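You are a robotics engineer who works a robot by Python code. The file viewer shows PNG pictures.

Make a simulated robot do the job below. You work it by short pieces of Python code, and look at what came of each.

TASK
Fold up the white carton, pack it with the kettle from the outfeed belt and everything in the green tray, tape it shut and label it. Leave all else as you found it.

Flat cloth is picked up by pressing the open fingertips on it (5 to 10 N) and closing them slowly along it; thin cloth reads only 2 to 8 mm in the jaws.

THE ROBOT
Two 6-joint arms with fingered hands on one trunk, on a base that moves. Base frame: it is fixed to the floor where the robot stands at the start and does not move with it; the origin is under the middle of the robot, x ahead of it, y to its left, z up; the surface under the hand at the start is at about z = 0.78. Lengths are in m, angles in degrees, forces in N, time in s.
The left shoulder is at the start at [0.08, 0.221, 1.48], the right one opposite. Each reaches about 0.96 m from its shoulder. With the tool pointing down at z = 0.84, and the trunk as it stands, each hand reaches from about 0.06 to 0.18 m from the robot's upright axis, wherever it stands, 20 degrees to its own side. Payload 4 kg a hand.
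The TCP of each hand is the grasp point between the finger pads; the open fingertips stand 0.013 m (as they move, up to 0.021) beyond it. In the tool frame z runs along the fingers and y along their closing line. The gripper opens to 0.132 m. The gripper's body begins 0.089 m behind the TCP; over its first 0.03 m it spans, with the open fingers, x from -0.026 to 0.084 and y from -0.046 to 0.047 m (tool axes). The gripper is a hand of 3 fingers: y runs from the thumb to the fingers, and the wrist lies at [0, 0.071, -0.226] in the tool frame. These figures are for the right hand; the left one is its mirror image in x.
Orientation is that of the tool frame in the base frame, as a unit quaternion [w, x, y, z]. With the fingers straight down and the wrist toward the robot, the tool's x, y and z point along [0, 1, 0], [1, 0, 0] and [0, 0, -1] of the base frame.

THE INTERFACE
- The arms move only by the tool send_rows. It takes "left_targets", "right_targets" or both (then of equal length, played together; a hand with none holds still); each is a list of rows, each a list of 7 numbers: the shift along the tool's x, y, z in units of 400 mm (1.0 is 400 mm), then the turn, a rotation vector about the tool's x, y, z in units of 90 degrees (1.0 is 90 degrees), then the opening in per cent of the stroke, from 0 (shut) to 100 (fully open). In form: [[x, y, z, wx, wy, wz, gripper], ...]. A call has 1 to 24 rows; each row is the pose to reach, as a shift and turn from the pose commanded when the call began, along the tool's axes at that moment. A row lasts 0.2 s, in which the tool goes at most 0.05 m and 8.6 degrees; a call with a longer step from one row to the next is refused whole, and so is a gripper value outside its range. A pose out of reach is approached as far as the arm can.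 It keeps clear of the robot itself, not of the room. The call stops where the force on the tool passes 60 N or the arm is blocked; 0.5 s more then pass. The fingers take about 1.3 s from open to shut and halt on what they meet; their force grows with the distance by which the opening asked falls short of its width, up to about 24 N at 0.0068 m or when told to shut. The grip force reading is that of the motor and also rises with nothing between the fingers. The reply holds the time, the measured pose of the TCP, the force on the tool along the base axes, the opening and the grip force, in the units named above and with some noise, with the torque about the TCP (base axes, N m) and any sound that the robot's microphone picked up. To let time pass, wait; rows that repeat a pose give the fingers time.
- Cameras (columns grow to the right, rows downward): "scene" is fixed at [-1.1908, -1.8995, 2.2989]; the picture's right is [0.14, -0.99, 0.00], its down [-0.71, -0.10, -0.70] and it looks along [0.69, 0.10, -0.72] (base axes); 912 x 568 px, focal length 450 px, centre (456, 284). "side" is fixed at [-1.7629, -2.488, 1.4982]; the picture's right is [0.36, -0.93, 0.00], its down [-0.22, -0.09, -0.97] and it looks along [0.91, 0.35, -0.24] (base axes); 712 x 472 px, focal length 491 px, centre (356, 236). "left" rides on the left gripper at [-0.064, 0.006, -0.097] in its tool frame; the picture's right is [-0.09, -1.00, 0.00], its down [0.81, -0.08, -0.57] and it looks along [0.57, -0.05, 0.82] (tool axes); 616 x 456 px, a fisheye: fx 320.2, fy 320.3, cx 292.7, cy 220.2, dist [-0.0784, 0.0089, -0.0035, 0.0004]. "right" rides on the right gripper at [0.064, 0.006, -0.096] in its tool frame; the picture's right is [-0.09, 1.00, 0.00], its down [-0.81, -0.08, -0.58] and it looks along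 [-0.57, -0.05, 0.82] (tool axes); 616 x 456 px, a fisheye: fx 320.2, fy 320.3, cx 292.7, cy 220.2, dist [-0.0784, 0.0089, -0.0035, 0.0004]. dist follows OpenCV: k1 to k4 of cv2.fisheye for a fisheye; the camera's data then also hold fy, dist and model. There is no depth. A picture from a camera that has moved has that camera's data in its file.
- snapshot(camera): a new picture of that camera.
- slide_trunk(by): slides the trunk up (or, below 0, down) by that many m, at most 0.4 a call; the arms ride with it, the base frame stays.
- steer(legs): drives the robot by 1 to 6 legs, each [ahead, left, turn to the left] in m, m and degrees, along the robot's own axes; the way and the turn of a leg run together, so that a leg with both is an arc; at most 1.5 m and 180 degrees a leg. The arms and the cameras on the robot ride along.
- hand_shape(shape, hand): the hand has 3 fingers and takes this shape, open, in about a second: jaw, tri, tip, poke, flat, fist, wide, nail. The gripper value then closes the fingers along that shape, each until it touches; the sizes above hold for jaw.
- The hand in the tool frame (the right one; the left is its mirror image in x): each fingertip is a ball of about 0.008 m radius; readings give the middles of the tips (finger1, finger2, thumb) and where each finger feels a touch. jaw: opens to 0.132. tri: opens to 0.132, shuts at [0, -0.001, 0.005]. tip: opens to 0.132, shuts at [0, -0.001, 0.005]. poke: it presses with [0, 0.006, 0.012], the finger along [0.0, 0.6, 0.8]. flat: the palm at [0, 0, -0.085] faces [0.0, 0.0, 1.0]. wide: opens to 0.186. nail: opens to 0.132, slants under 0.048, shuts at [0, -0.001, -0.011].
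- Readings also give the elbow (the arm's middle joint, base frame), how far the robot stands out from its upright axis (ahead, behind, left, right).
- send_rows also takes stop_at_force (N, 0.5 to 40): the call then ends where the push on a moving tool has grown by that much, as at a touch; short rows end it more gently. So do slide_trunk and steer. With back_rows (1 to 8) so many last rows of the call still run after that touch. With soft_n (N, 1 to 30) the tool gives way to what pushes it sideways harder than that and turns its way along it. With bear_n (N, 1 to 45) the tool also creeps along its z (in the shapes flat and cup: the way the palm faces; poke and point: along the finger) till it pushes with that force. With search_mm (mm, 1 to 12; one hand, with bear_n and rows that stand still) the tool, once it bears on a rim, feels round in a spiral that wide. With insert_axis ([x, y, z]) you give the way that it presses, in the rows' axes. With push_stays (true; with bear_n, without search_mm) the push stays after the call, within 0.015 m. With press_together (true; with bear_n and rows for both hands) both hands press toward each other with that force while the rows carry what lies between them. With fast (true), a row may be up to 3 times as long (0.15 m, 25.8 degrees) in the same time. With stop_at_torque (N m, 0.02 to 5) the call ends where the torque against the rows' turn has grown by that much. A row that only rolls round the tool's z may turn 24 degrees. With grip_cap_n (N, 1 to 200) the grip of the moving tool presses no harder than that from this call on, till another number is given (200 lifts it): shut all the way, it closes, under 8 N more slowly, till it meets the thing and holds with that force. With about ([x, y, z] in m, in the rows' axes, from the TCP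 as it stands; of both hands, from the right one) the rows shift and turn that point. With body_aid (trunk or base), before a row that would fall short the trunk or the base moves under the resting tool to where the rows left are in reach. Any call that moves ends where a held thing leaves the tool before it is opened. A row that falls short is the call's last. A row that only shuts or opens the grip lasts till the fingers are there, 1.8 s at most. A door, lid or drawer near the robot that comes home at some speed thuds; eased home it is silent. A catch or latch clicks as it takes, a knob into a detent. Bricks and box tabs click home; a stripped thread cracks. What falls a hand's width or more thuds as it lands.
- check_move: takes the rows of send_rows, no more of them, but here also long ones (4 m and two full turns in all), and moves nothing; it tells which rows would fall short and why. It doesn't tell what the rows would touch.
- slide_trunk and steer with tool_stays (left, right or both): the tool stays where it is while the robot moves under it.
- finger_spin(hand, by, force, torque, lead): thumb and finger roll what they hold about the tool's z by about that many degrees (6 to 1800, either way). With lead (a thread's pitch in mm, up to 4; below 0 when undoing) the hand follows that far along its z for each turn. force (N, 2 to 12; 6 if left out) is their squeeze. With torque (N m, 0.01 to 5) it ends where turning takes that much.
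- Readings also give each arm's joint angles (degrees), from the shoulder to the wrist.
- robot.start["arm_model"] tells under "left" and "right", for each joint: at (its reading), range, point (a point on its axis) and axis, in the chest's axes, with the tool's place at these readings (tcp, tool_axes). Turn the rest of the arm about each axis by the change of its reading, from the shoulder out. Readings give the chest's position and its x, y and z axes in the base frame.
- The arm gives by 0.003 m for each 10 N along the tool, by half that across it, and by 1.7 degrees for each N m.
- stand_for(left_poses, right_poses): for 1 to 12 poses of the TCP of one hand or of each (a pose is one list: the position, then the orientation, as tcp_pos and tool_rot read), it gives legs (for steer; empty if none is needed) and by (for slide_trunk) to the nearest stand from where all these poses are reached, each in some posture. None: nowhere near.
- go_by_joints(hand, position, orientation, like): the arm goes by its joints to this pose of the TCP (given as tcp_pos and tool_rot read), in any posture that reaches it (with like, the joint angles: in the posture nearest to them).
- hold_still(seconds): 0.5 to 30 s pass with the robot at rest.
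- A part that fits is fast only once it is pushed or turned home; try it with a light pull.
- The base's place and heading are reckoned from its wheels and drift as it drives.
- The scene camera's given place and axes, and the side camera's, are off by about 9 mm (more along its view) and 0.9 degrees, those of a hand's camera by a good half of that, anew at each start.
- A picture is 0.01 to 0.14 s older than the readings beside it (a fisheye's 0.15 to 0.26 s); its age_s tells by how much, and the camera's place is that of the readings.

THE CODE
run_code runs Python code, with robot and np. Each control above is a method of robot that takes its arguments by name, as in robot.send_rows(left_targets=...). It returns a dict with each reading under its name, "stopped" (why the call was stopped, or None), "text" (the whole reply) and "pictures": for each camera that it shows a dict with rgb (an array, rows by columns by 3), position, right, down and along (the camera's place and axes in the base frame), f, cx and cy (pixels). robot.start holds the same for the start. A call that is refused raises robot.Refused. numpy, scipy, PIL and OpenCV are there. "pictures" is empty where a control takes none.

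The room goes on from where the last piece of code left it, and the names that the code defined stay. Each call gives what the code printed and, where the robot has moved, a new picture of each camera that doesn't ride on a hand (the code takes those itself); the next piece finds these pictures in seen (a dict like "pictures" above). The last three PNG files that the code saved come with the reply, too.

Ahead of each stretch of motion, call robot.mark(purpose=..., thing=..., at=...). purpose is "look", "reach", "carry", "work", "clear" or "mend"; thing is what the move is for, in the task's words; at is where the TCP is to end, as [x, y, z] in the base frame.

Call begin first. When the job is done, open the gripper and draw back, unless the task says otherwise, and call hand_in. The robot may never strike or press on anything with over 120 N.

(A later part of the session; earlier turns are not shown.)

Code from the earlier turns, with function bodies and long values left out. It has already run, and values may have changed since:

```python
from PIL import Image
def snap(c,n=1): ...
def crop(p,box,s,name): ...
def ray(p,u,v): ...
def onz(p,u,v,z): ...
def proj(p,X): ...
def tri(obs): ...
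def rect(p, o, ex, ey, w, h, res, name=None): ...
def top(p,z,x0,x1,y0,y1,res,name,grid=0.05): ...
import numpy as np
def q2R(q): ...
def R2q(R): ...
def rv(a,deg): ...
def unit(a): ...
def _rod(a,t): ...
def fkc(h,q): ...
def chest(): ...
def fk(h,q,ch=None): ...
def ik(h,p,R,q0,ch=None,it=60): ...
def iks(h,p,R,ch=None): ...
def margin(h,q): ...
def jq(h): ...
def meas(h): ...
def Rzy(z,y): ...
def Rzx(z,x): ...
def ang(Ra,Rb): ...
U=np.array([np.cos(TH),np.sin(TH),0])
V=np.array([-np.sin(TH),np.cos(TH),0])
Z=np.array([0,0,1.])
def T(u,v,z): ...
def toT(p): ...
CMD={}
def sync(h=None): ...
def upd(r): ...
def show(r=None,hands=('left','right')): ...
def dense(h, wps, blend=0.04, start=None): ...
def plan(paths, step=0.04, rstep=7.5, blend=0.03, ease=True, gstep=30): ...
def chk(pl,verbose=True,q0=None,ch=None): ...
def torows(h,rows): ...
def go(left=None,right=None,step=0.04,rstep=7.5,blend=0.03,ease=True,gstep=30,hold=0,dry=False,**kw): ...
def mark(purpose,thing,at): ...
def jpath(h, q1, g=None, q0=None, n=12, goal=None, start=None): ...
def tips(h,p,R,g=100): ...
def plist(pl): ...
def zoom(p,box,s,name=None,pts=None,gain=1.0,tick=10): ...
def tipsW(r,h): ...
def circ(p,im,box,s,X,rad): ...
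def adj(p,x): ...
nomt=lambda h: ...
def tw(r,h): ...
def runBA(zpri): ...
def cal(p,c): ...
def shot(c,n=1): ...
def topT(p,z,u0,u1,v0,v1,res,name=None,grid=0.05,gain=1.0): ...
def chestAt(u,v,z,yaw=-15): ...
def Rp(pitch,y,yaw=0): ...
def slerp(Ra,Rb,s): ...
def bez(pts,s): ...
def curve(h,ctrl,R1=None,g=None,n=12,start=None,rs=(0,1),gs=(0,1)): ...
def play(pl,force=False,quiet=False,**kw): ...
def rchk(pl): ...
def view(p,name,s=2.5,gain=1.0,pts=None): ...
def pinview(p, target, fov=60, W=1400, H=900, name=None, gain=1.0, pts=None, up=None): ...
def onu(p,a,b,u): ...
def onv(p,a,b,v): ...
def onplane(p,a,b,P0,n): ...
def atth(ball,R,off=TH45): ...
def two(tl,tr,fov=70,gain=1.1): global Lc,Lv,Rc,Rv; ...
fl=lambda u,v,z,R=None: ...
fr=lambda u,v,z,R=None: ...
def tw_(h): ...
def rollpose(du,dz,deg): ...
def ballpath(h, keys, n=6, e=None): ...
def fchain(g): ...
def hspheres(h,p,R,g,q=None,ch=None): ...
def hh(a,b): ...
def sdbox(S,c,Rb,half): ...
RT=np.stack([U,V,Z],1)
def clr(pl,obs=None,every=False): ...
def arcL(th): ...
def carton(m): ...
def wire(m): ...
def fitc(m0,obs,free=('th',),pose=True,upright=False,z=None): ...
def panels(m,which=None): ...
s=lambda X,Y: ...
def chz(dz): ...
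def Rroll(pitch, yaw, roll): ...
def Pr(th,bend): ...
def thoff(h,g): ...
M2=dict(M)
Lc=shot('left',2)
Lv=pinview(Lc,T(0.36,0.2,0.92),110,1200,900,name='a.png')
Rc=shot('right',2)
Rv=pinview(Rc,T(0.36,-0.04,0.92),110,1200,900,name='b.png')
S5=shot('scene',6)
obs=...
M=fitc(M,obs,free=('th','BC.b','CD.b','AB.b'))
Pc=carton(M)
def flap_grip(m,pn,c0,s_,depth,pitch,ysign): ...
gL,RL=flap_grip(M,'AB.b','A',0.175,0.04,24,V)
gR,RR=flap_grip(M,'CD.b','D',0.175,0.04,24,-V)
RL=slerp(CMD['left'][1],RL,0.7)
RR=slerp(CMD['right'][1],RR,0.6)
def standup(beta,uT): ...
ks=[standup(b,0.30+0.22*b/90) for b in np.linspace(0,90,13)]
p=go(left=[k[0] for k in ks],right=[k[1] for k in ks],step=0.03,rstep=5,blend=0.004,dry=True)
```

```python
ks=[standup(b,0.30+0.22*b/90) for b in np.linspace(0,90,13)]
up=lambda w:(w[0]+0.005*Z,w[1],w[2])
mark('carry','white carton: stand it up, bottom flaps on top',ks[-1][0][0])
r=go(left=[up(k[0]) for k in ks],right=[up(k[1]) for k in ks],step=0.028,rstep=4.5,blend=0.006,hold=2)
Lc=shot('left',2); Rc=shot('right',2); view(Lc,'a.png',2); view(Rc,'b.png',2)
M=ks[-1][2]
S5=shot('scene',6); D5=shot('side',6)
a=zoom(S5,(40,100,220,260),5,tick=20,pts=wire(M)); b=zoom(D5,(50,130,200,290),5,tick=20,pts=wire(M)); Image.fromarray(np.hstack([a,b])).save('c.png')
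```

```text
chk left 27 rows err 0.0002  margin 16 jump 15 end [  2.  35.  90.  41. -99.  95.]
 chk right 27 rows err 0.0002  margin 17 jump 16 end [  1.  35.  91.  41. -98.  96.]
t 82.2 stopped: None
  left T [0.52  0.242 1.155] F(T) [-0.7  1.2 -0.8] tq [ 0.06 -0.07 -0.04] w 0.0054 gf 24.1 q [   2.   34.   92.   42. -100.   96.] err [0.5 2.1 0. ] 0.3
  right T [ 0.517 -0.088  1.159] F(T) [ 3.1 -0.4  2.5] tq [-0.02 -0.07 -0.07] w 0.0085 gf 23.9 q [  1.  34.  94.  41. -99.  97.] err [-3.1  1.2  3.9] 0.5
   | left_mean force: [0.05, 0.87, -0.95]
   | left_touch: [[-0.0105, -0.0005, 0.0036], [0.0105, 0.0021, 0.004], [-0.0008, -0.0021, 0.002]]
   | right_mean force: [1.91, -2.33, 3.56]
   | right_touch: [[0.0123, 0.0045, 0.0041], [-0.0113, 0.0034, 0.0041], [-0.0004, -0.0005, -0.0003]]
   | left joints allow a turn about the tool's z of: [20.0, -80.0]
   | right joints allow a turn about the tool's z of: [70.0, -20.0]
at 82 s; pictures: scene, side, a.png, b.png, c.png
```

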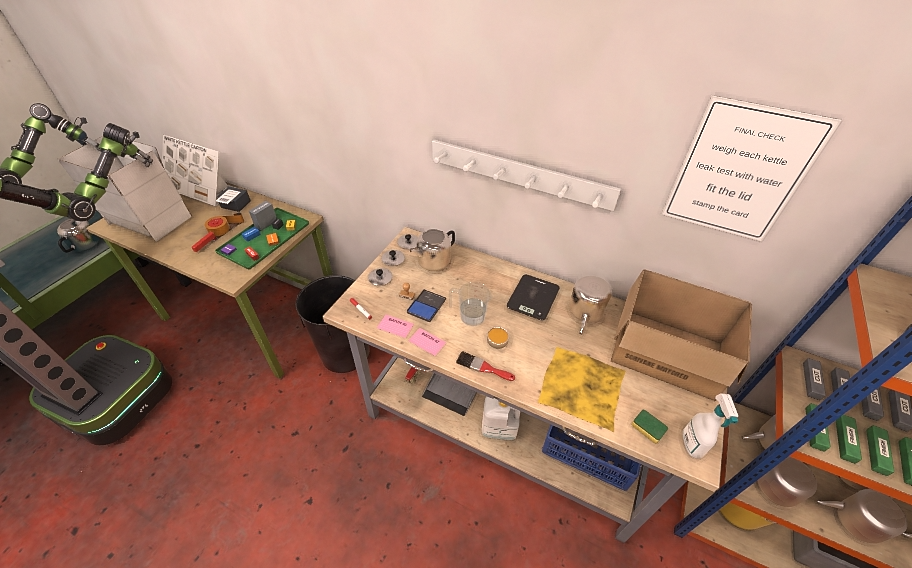

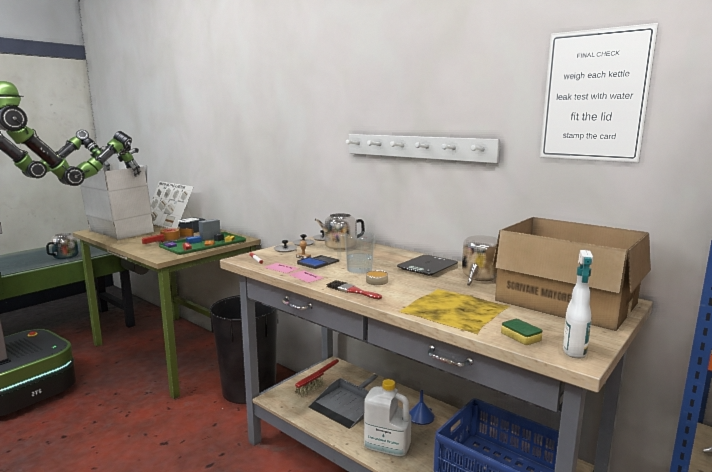

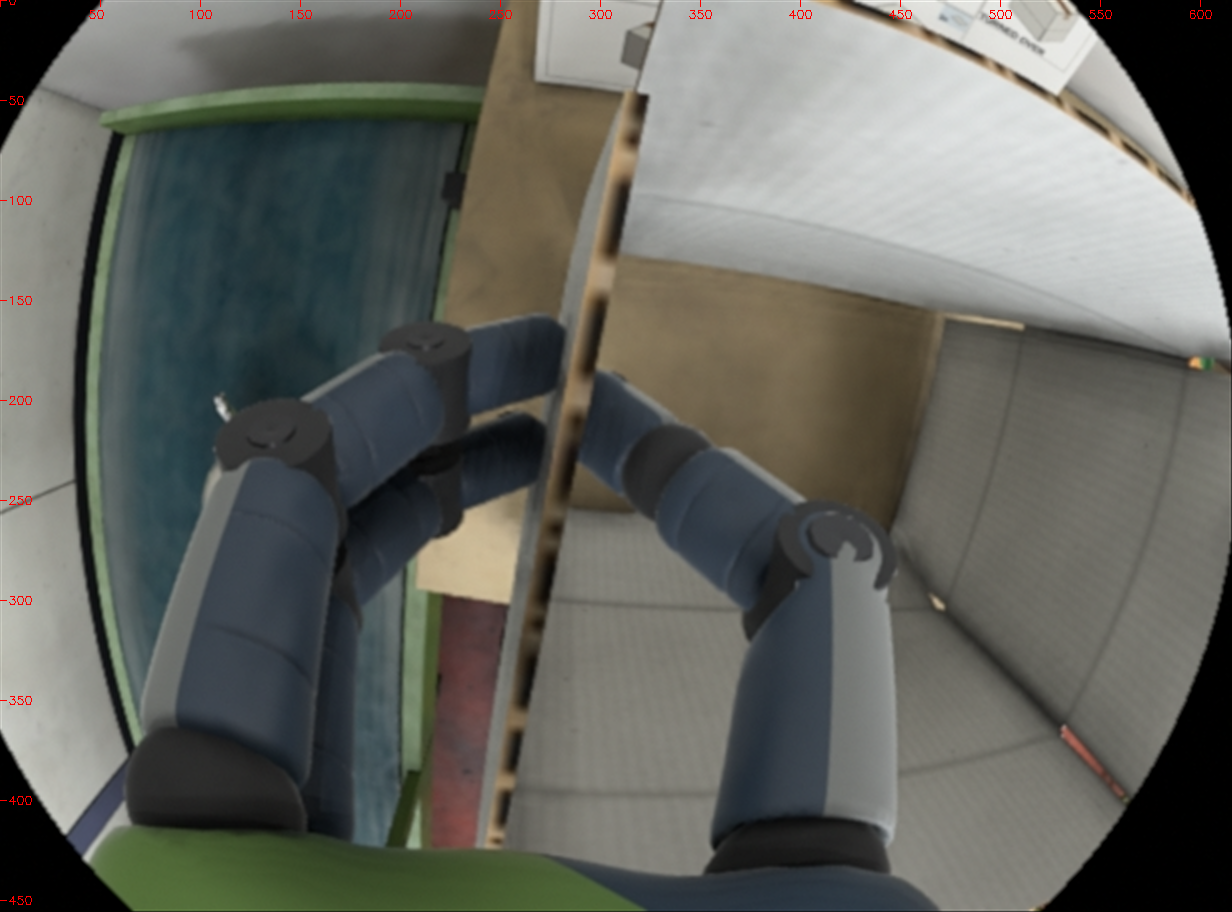

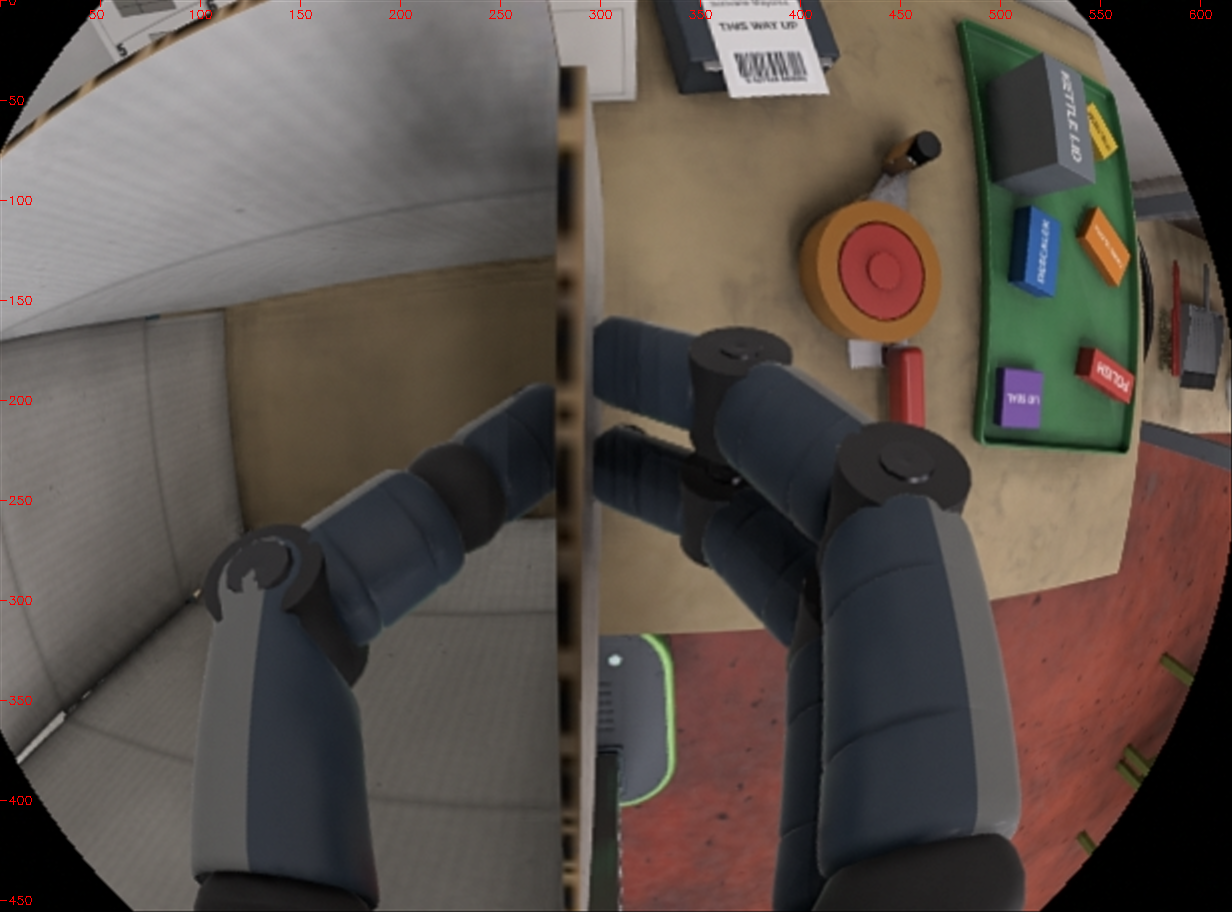

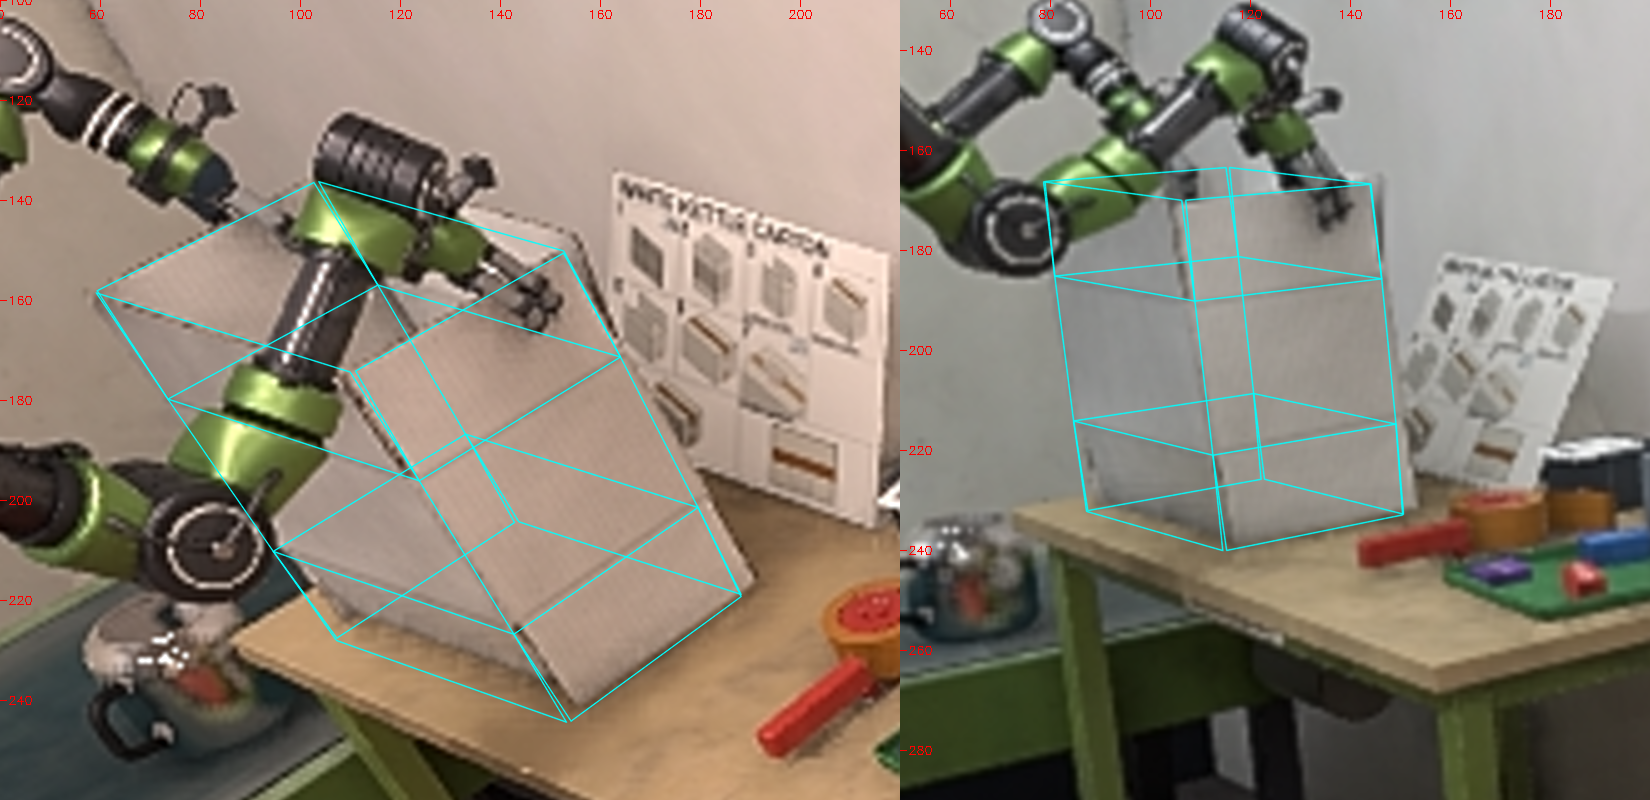

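```python
import inspect
import glob,os
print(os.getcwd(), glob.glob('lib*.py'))
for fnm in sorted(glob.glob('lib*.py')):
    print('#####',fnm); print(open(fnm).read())
Sx=shot('scene',3); Dx=shot('side',3); Lx=shot('left',2); Rx=shot('right',2)
Image.fromarray(np.hstack([zoom(Lx,(0,0,616,456),1.5,tick=50),zoom(Rx,(0,0,616,456),1.5,tick=50)])).save('hands.png')
Image.fromarray(Sx['rgb']).save('s.png'); Image.fromarray(Dx['rgb']).save('d.png')
```

```text
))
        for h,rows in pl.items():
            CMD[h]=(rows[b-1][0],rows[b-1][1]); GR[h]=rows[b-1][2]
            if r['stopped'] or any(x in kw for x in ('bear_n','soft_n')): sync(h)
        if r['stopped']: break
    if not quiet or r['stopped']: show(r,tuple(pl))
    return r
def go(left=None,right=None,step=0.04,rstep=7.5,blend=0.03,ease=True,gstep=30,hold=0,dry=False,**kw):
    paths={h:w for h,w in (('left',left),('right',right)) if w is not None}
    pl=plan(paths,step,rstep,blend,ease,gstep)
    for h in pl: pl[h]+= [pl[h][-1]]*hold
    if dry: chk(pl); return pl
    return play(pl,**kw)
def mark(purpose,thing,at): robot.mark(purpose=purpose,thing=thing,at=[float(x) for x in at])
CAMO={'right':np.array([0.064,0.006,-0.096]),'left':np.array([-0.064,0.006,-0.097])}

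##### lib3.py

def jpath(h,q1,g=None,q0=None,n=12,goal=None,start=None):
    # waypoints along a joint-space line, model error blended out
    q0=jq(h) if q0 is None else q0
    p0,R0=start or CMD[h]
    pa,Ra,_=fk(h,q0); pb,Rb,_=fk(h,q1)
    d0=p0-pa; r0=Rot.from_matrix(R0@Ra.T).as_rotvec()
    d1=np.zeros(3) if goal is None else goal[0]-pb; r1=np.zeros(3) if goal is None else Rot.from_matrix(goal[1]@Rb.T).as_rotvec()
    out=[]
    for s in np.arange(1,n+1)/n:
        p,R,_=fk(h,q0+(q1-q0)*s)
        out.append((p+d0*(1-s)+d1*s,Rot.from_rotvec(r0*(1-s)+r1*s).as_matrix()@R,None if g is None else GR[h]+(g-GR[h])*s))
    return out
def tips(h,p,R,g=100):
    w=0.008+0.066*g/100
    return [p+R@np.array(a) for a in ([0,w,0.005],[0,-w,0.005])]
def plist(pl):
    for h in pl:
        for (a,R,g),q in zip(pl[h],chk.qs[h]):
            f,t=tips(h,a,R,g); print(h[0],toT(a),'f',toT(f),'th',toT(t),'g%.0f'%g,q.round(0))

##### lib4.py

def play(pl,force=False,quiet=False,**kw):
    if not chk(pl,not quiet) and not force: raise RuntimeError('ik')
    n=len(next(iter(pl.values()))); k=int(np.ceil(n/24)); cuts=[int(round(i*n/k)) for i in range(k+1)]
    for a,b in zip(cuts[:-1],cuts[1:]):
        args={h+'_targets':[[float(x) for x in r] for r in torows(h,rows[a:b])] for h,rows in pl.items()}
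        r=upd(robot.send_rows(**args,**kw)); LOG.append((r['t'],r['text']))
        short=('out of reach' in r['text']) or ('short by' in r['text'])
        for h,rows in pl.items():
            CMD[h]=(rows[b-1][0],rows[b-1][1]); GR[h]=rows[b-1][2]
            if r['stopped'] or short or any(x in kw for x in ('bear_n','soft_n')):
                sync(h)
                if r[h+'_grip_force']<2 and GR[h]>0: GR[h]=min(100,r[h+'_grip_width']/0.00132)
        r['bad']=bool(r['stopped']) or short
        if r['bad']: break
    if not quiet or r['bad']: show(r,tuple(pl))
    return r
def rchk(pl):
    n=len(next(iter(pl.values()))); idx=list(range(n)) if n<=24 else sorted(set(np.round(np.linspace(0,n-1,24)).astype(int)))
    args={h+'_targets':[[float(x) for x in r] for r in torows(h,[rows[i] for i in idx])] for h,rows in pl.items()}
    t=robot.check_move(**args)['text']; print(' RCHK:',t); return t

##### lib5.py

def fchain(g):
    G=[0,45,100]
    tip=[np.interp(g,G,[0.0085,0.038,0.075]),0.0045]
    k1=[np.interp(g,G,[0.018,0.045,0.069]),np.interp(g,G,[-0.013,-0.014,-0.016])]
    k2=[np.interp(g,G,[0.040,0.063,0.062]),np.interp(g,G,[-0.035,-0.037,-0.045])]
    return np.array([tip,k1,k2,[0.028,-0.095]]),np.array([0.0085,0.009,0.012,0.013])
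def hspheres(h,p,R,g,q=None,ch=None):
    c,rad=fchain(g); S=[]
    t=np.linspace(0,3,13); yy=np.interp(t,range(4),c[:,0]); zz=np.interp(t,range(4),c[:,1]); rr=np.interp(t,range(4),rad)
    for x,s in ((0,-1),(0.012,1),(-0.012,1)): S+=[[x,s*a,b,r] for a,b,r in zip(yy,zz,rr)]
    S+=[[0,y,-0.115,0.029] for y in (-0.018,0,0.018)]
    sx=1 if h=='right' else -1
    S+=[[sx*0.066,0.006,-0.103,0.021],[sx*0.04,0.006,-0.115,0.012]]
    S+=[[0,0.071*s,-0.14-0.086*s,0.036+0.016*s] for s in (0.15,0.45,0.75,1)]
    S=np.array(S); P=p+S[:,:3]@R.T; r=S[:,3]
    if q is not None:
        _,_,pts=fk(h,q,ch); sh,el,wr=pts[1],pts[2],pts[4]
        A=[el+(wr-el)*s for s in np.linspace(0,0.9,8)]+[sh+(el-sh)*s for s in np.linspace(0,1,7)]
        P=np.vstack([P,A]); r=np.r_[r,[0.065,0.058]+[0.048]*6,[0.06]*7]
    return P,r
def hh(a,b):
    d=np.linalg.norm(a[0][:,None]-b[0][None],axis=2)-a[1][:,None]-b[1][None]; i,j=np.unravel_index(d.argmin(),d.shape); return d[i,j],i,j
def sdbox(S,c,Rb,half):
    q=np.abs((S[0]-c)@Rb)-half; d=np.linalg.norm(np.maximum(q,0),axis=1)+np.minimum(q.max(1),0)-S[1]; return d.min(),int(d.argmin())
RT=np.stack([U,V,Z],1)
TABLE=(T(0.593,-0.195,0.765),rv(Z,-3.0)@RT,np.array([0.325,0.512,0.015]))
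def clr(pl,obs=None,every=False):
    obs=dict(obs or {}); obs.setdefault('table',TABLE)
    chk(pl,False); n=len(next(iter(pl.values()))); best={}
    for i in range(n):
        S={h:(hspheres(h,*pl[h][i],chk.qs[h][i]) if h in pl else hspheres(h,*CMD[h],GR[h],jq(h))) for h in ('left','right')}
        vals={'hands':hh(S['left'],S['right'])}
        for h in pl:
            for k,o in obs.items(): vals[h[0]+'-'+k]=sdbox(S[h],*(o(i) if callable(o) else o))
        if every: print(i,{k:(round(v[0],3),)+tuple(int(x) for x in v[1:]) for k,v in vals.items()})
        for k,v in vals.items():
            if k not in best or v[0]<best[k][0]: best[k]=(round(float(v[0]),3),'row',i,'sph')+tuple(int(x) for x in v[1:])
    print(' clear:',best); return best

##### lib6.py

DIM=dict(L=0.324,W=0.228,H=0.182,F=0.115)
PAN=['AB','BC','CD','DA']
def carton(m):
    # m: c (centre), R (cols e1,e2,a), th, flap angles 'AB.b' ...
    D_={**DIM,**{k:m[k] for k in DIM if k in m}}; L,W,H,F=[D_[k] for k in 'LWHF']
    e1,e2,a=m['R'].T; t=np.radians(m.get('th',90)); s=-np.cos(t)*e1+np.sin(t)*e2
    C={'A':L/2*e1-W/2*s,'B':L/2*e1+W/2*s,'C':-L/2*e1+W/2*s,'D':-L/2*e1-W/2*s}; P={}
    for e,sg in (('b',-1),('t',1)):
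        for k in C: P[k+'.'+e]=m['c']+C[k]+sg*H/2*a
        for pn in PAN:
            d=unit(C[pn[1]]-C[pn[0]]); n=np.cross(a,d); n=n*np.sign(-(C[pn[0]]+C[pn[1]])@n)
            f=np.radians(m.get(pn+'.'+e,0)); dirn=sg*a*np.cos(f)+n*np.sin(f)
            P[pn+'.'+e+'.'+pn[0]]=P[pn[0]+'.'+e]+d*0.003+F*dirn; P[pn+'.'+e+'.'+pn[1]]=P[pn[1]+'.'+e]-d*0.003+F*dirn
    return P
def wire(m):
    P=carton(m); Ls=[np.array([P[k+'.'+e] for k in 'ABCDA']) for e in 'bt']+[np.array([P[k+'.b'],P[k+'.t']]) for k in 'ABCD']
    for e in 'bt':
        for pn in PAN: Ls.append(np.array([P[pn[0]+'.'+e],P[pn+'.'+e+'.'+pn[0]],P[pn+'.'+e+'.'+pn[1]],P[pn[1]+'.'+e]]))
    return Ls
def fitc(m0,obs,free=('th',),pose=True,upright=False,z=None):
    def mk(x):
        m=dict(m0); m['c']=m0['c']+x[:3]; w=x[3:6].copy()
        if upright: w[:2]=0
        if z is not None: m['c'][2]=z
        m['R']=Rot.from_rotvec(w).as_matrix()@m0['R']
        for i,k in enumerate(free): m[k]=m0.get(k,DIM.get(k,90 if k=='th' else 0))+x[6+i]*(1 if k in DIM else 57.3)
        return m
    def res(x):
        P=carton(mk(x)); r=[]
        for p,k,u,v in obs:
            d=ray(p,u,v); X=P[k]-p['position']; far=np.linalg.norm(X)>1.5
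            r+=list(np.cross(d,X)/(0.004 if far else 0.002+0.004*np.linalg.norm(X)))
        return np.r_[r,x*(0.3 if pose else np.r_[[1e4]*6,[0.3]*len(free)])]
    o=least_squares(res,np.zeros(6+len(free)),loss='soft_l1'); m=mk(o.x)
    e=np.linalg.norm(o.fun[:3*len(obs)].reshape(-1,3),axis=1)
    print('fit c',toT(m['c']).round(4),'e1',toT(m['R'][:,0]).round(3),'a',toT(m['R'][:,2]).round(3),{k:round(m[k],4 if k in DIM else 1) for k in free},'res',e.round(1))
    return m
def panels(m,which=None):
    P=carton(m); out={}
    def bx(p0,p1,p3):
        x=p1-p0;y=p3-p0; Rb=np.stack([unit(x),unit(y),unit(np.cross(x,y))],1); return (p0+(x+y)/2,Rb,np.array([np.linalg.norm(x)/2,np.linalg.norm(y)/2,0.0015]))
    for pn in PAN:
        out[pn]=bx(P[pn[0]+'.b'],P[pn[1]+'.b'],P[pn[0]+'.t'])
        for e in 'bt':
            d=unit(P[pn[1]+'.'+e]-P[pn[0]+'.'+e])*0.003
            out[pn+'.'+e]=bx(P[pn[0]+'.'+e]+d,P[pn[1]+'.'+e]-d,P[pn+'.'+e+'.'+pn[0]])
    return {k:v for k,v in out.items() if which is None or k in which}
at 82 s; pictures: hands.png, s.png, d.png
```

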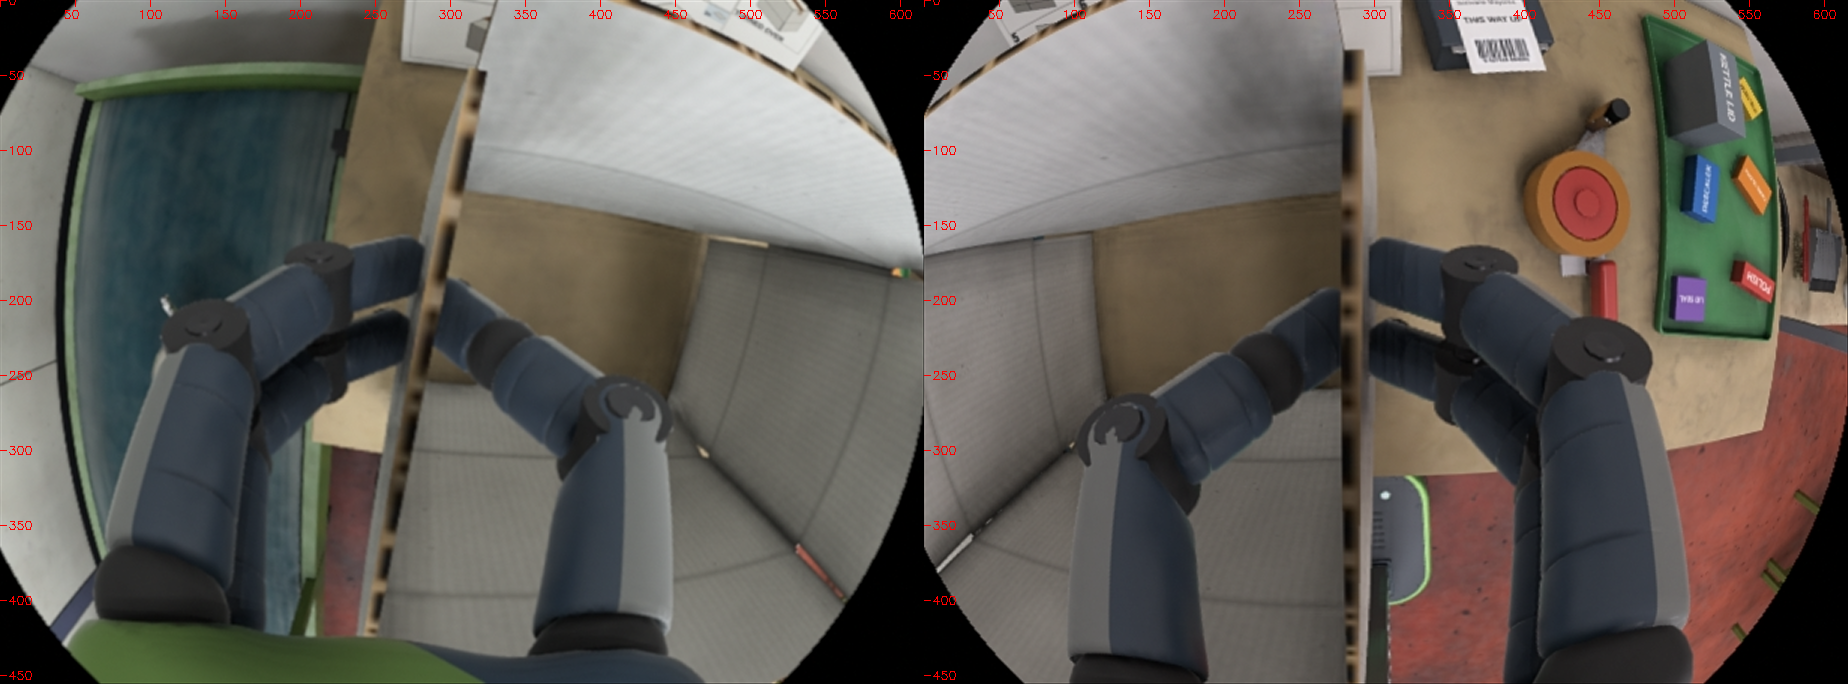

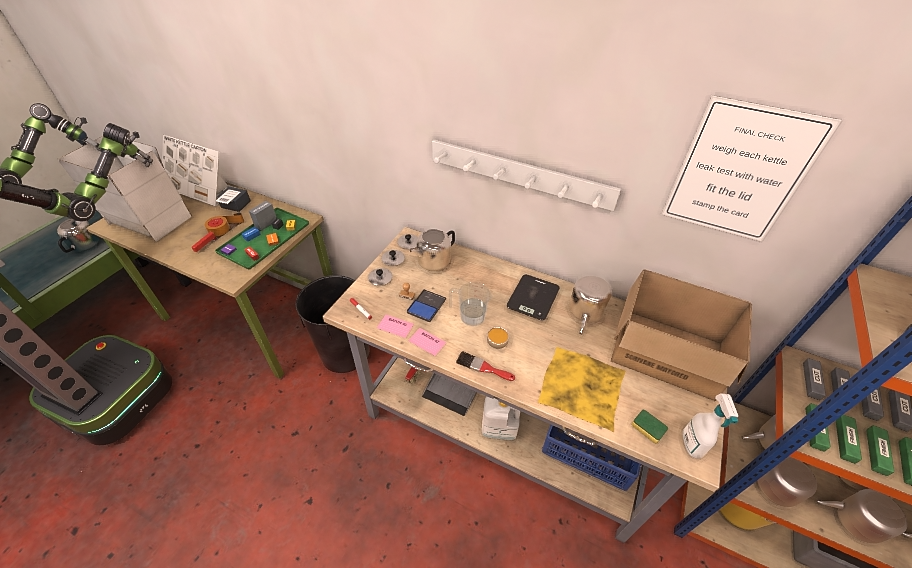

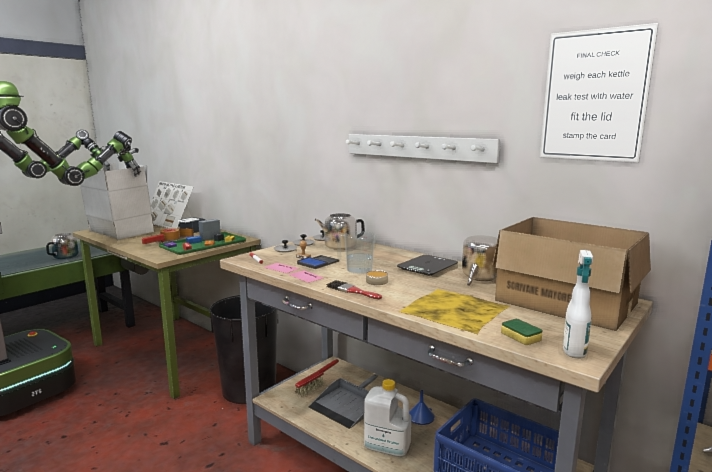

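```python
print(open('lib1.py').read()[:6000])
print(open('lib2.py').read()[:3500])
print(M)
a=zoom(Sx,(40,90,240,260),5,pts=wire(M)); b_=zoom(Dx,(50,110,200,260),5.667,pts=wire(M))
Image.fromarray(np.hstack([a[:850],b_[:850]])).save('a.png')
view(Lx,'l.png',2.2,pts=wire(M)); view(Rx,'r.png',2.2,pts=wire(M))
```

```text
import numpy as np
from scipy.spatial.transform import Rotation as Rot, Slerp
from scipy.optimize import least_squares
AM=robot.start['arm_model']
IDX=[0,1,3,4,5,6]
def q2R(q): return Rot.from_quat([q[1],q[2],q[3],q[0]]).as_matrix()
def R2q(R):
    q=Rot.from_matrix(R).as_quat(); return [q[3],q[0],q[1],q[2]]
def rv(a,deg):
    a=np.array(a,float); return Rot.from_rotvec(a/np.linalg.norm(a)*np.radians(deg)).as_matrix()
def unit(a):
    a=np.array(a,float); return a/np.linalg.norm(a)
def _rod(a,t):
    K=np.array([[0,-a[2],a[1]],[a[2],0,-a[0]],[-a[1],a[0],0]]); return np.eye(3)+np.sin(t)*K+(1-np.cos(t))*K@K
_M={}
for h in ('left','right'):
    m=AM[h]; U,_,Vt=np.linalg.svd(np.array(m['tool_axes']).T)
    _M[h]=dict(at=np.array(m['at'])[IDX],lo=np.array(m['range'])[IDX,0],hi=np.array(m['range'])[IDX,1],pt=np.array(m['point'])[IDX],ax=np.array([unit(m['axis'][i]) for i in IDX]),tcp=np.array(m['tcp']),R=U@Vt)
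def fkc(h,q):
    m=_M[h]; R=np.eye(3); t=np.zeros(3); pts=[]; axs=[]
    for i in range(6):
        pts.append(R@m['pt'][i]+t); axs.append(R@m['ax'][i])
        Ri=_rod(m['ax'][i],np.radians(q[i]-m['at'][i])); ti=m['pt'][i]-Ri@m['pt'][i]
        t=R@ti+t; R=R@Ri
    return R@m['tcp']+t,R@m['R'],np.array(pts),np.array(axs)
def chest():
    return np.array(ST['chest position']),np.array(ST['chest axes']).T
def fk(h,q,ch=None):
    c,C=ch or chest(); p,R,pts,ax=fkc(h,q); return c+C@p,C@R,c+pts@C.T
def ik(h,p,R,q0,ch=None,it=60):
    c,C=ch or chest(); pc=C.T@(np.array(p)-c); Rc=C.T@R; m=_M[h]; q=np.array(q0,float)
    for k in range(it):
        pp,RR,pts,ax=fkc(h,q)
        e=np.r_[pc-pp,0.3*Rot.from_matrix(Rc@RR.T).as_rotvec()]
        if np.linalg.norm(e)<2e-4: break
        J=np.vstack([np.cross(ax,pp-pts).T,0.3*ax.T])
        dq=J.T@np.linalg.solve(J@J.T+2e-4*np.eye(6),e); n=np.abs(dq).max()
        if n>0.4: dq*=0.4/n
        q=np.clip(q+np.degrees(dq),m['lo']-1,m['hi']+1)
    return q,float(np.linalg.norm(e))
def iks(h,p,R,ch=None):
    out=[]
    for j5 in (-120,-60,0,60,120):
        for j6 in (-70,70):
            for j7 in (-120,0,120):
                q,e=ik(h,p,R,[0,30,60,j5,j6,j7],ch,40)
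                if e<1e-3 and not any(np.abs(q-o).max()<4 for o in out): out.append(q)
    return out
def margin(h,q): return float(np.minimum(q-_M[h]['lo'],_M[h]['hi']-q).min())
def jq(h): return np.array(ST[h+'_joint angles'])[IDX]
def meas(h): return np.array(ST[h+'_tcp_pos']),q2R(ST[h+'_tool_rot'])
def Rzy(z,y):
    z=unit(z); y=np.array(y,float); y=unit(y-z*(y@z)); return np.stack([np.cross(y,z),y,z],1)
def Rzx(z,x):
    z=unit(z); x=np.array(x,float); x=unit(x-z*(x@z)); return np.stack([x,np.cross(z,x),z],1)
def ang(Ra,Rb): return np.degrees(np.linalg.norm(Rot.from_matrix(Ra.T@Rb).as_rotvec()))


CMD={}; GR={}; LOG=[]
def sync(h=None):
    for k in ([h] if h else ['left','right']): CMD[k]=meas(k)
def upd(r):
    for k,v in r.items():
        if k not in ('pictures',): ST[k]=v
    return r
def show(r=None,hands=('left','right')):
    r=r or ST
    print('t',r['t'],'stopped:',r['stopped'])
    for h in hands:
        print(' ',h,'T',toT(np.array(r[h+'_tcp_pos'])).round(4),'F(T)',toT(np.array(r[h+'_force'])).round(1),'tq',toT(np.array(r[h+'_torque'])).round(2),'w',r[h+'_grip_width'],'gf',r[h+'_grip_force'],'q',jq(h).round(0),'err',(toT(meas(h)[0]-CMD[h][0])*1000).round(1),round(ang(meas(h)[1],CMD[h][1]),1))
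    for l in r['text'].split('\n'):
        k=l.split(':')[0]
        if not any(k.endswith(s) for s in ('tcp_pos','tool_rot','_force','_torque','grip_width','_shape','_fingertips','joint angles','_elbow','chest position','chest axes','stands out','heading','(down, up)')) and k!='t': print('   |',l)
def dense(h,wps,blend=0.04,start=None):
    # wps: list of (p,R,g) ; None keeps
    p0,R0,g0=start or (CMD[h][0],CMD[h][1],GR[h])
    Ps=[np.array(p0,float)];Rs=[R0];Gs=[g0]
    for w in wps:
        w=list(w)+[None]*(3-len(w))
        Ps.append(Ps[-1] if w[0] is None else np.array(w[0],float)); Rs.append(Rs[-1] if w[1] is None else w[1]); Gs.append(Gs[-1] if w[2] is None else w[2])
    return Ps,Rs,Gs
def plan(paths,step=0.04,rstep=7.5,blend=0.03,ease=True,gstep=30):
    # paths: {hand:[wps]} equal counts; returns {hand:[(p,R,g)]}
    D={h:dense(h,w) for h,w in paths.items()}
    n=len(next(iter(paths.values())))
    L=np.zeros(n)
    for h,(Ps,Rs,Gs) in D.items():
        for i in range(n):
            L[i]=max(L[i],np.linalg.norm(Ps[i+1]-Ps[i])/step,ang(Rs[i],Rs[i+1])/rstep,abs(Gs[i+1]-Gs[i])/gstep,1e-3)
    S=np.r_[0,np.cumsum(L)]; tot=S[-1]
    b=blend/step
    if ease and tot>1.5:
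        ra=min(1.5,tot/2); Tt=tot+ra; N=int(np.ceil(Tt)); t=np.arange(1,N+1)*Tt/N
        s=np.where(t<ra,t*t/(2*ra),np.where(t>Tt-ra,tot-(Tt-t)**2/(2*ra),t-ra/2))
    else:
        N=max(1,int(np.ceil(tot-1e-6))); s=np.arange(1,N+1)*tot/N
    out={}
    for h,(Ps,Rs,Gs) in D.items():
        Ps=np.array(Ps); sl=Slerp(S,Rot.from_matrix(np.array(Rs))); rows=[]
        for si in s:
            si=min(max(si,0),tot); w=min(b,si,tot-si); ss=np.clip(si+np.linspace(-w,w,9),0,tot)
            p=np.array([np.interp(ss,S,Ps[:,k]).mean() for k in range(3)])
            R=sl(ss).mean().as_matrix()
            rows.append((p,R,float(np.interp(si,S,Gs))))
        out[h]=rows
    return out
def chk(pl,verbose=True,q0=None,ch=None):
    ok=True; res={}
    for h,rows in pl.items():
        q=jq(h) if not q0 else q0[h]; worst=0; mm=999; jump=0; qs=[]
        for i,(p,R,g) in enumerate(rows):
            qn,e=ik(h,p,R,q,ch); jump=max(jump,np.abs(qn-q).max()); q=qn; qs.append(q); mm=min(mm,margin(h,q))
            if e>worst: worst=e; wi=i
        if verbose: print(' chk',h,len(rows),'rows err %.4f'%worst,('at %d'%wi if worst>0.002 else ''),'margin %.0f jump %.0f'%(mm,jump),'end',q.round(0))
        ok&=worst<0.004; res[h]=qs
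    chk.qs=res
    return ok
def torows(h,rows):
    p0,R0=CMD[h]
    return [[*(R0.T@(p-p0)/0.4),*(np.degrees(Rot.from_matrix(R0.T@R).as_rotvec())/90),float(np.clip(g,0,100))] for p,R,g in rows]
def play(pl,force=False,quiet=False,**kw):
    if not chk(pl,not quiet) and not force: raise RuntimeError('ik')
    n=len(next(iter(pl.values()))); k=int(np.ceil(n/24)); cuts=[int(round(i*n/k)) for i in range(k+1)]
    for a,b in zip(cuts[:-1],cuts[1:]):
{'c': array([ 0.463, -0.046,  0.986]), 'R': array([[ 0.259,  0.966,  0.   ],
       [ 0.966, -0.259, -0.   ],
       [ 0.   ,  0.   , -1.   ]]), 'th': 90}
at 82 s; pictures: a.png, l.png, r.png
```

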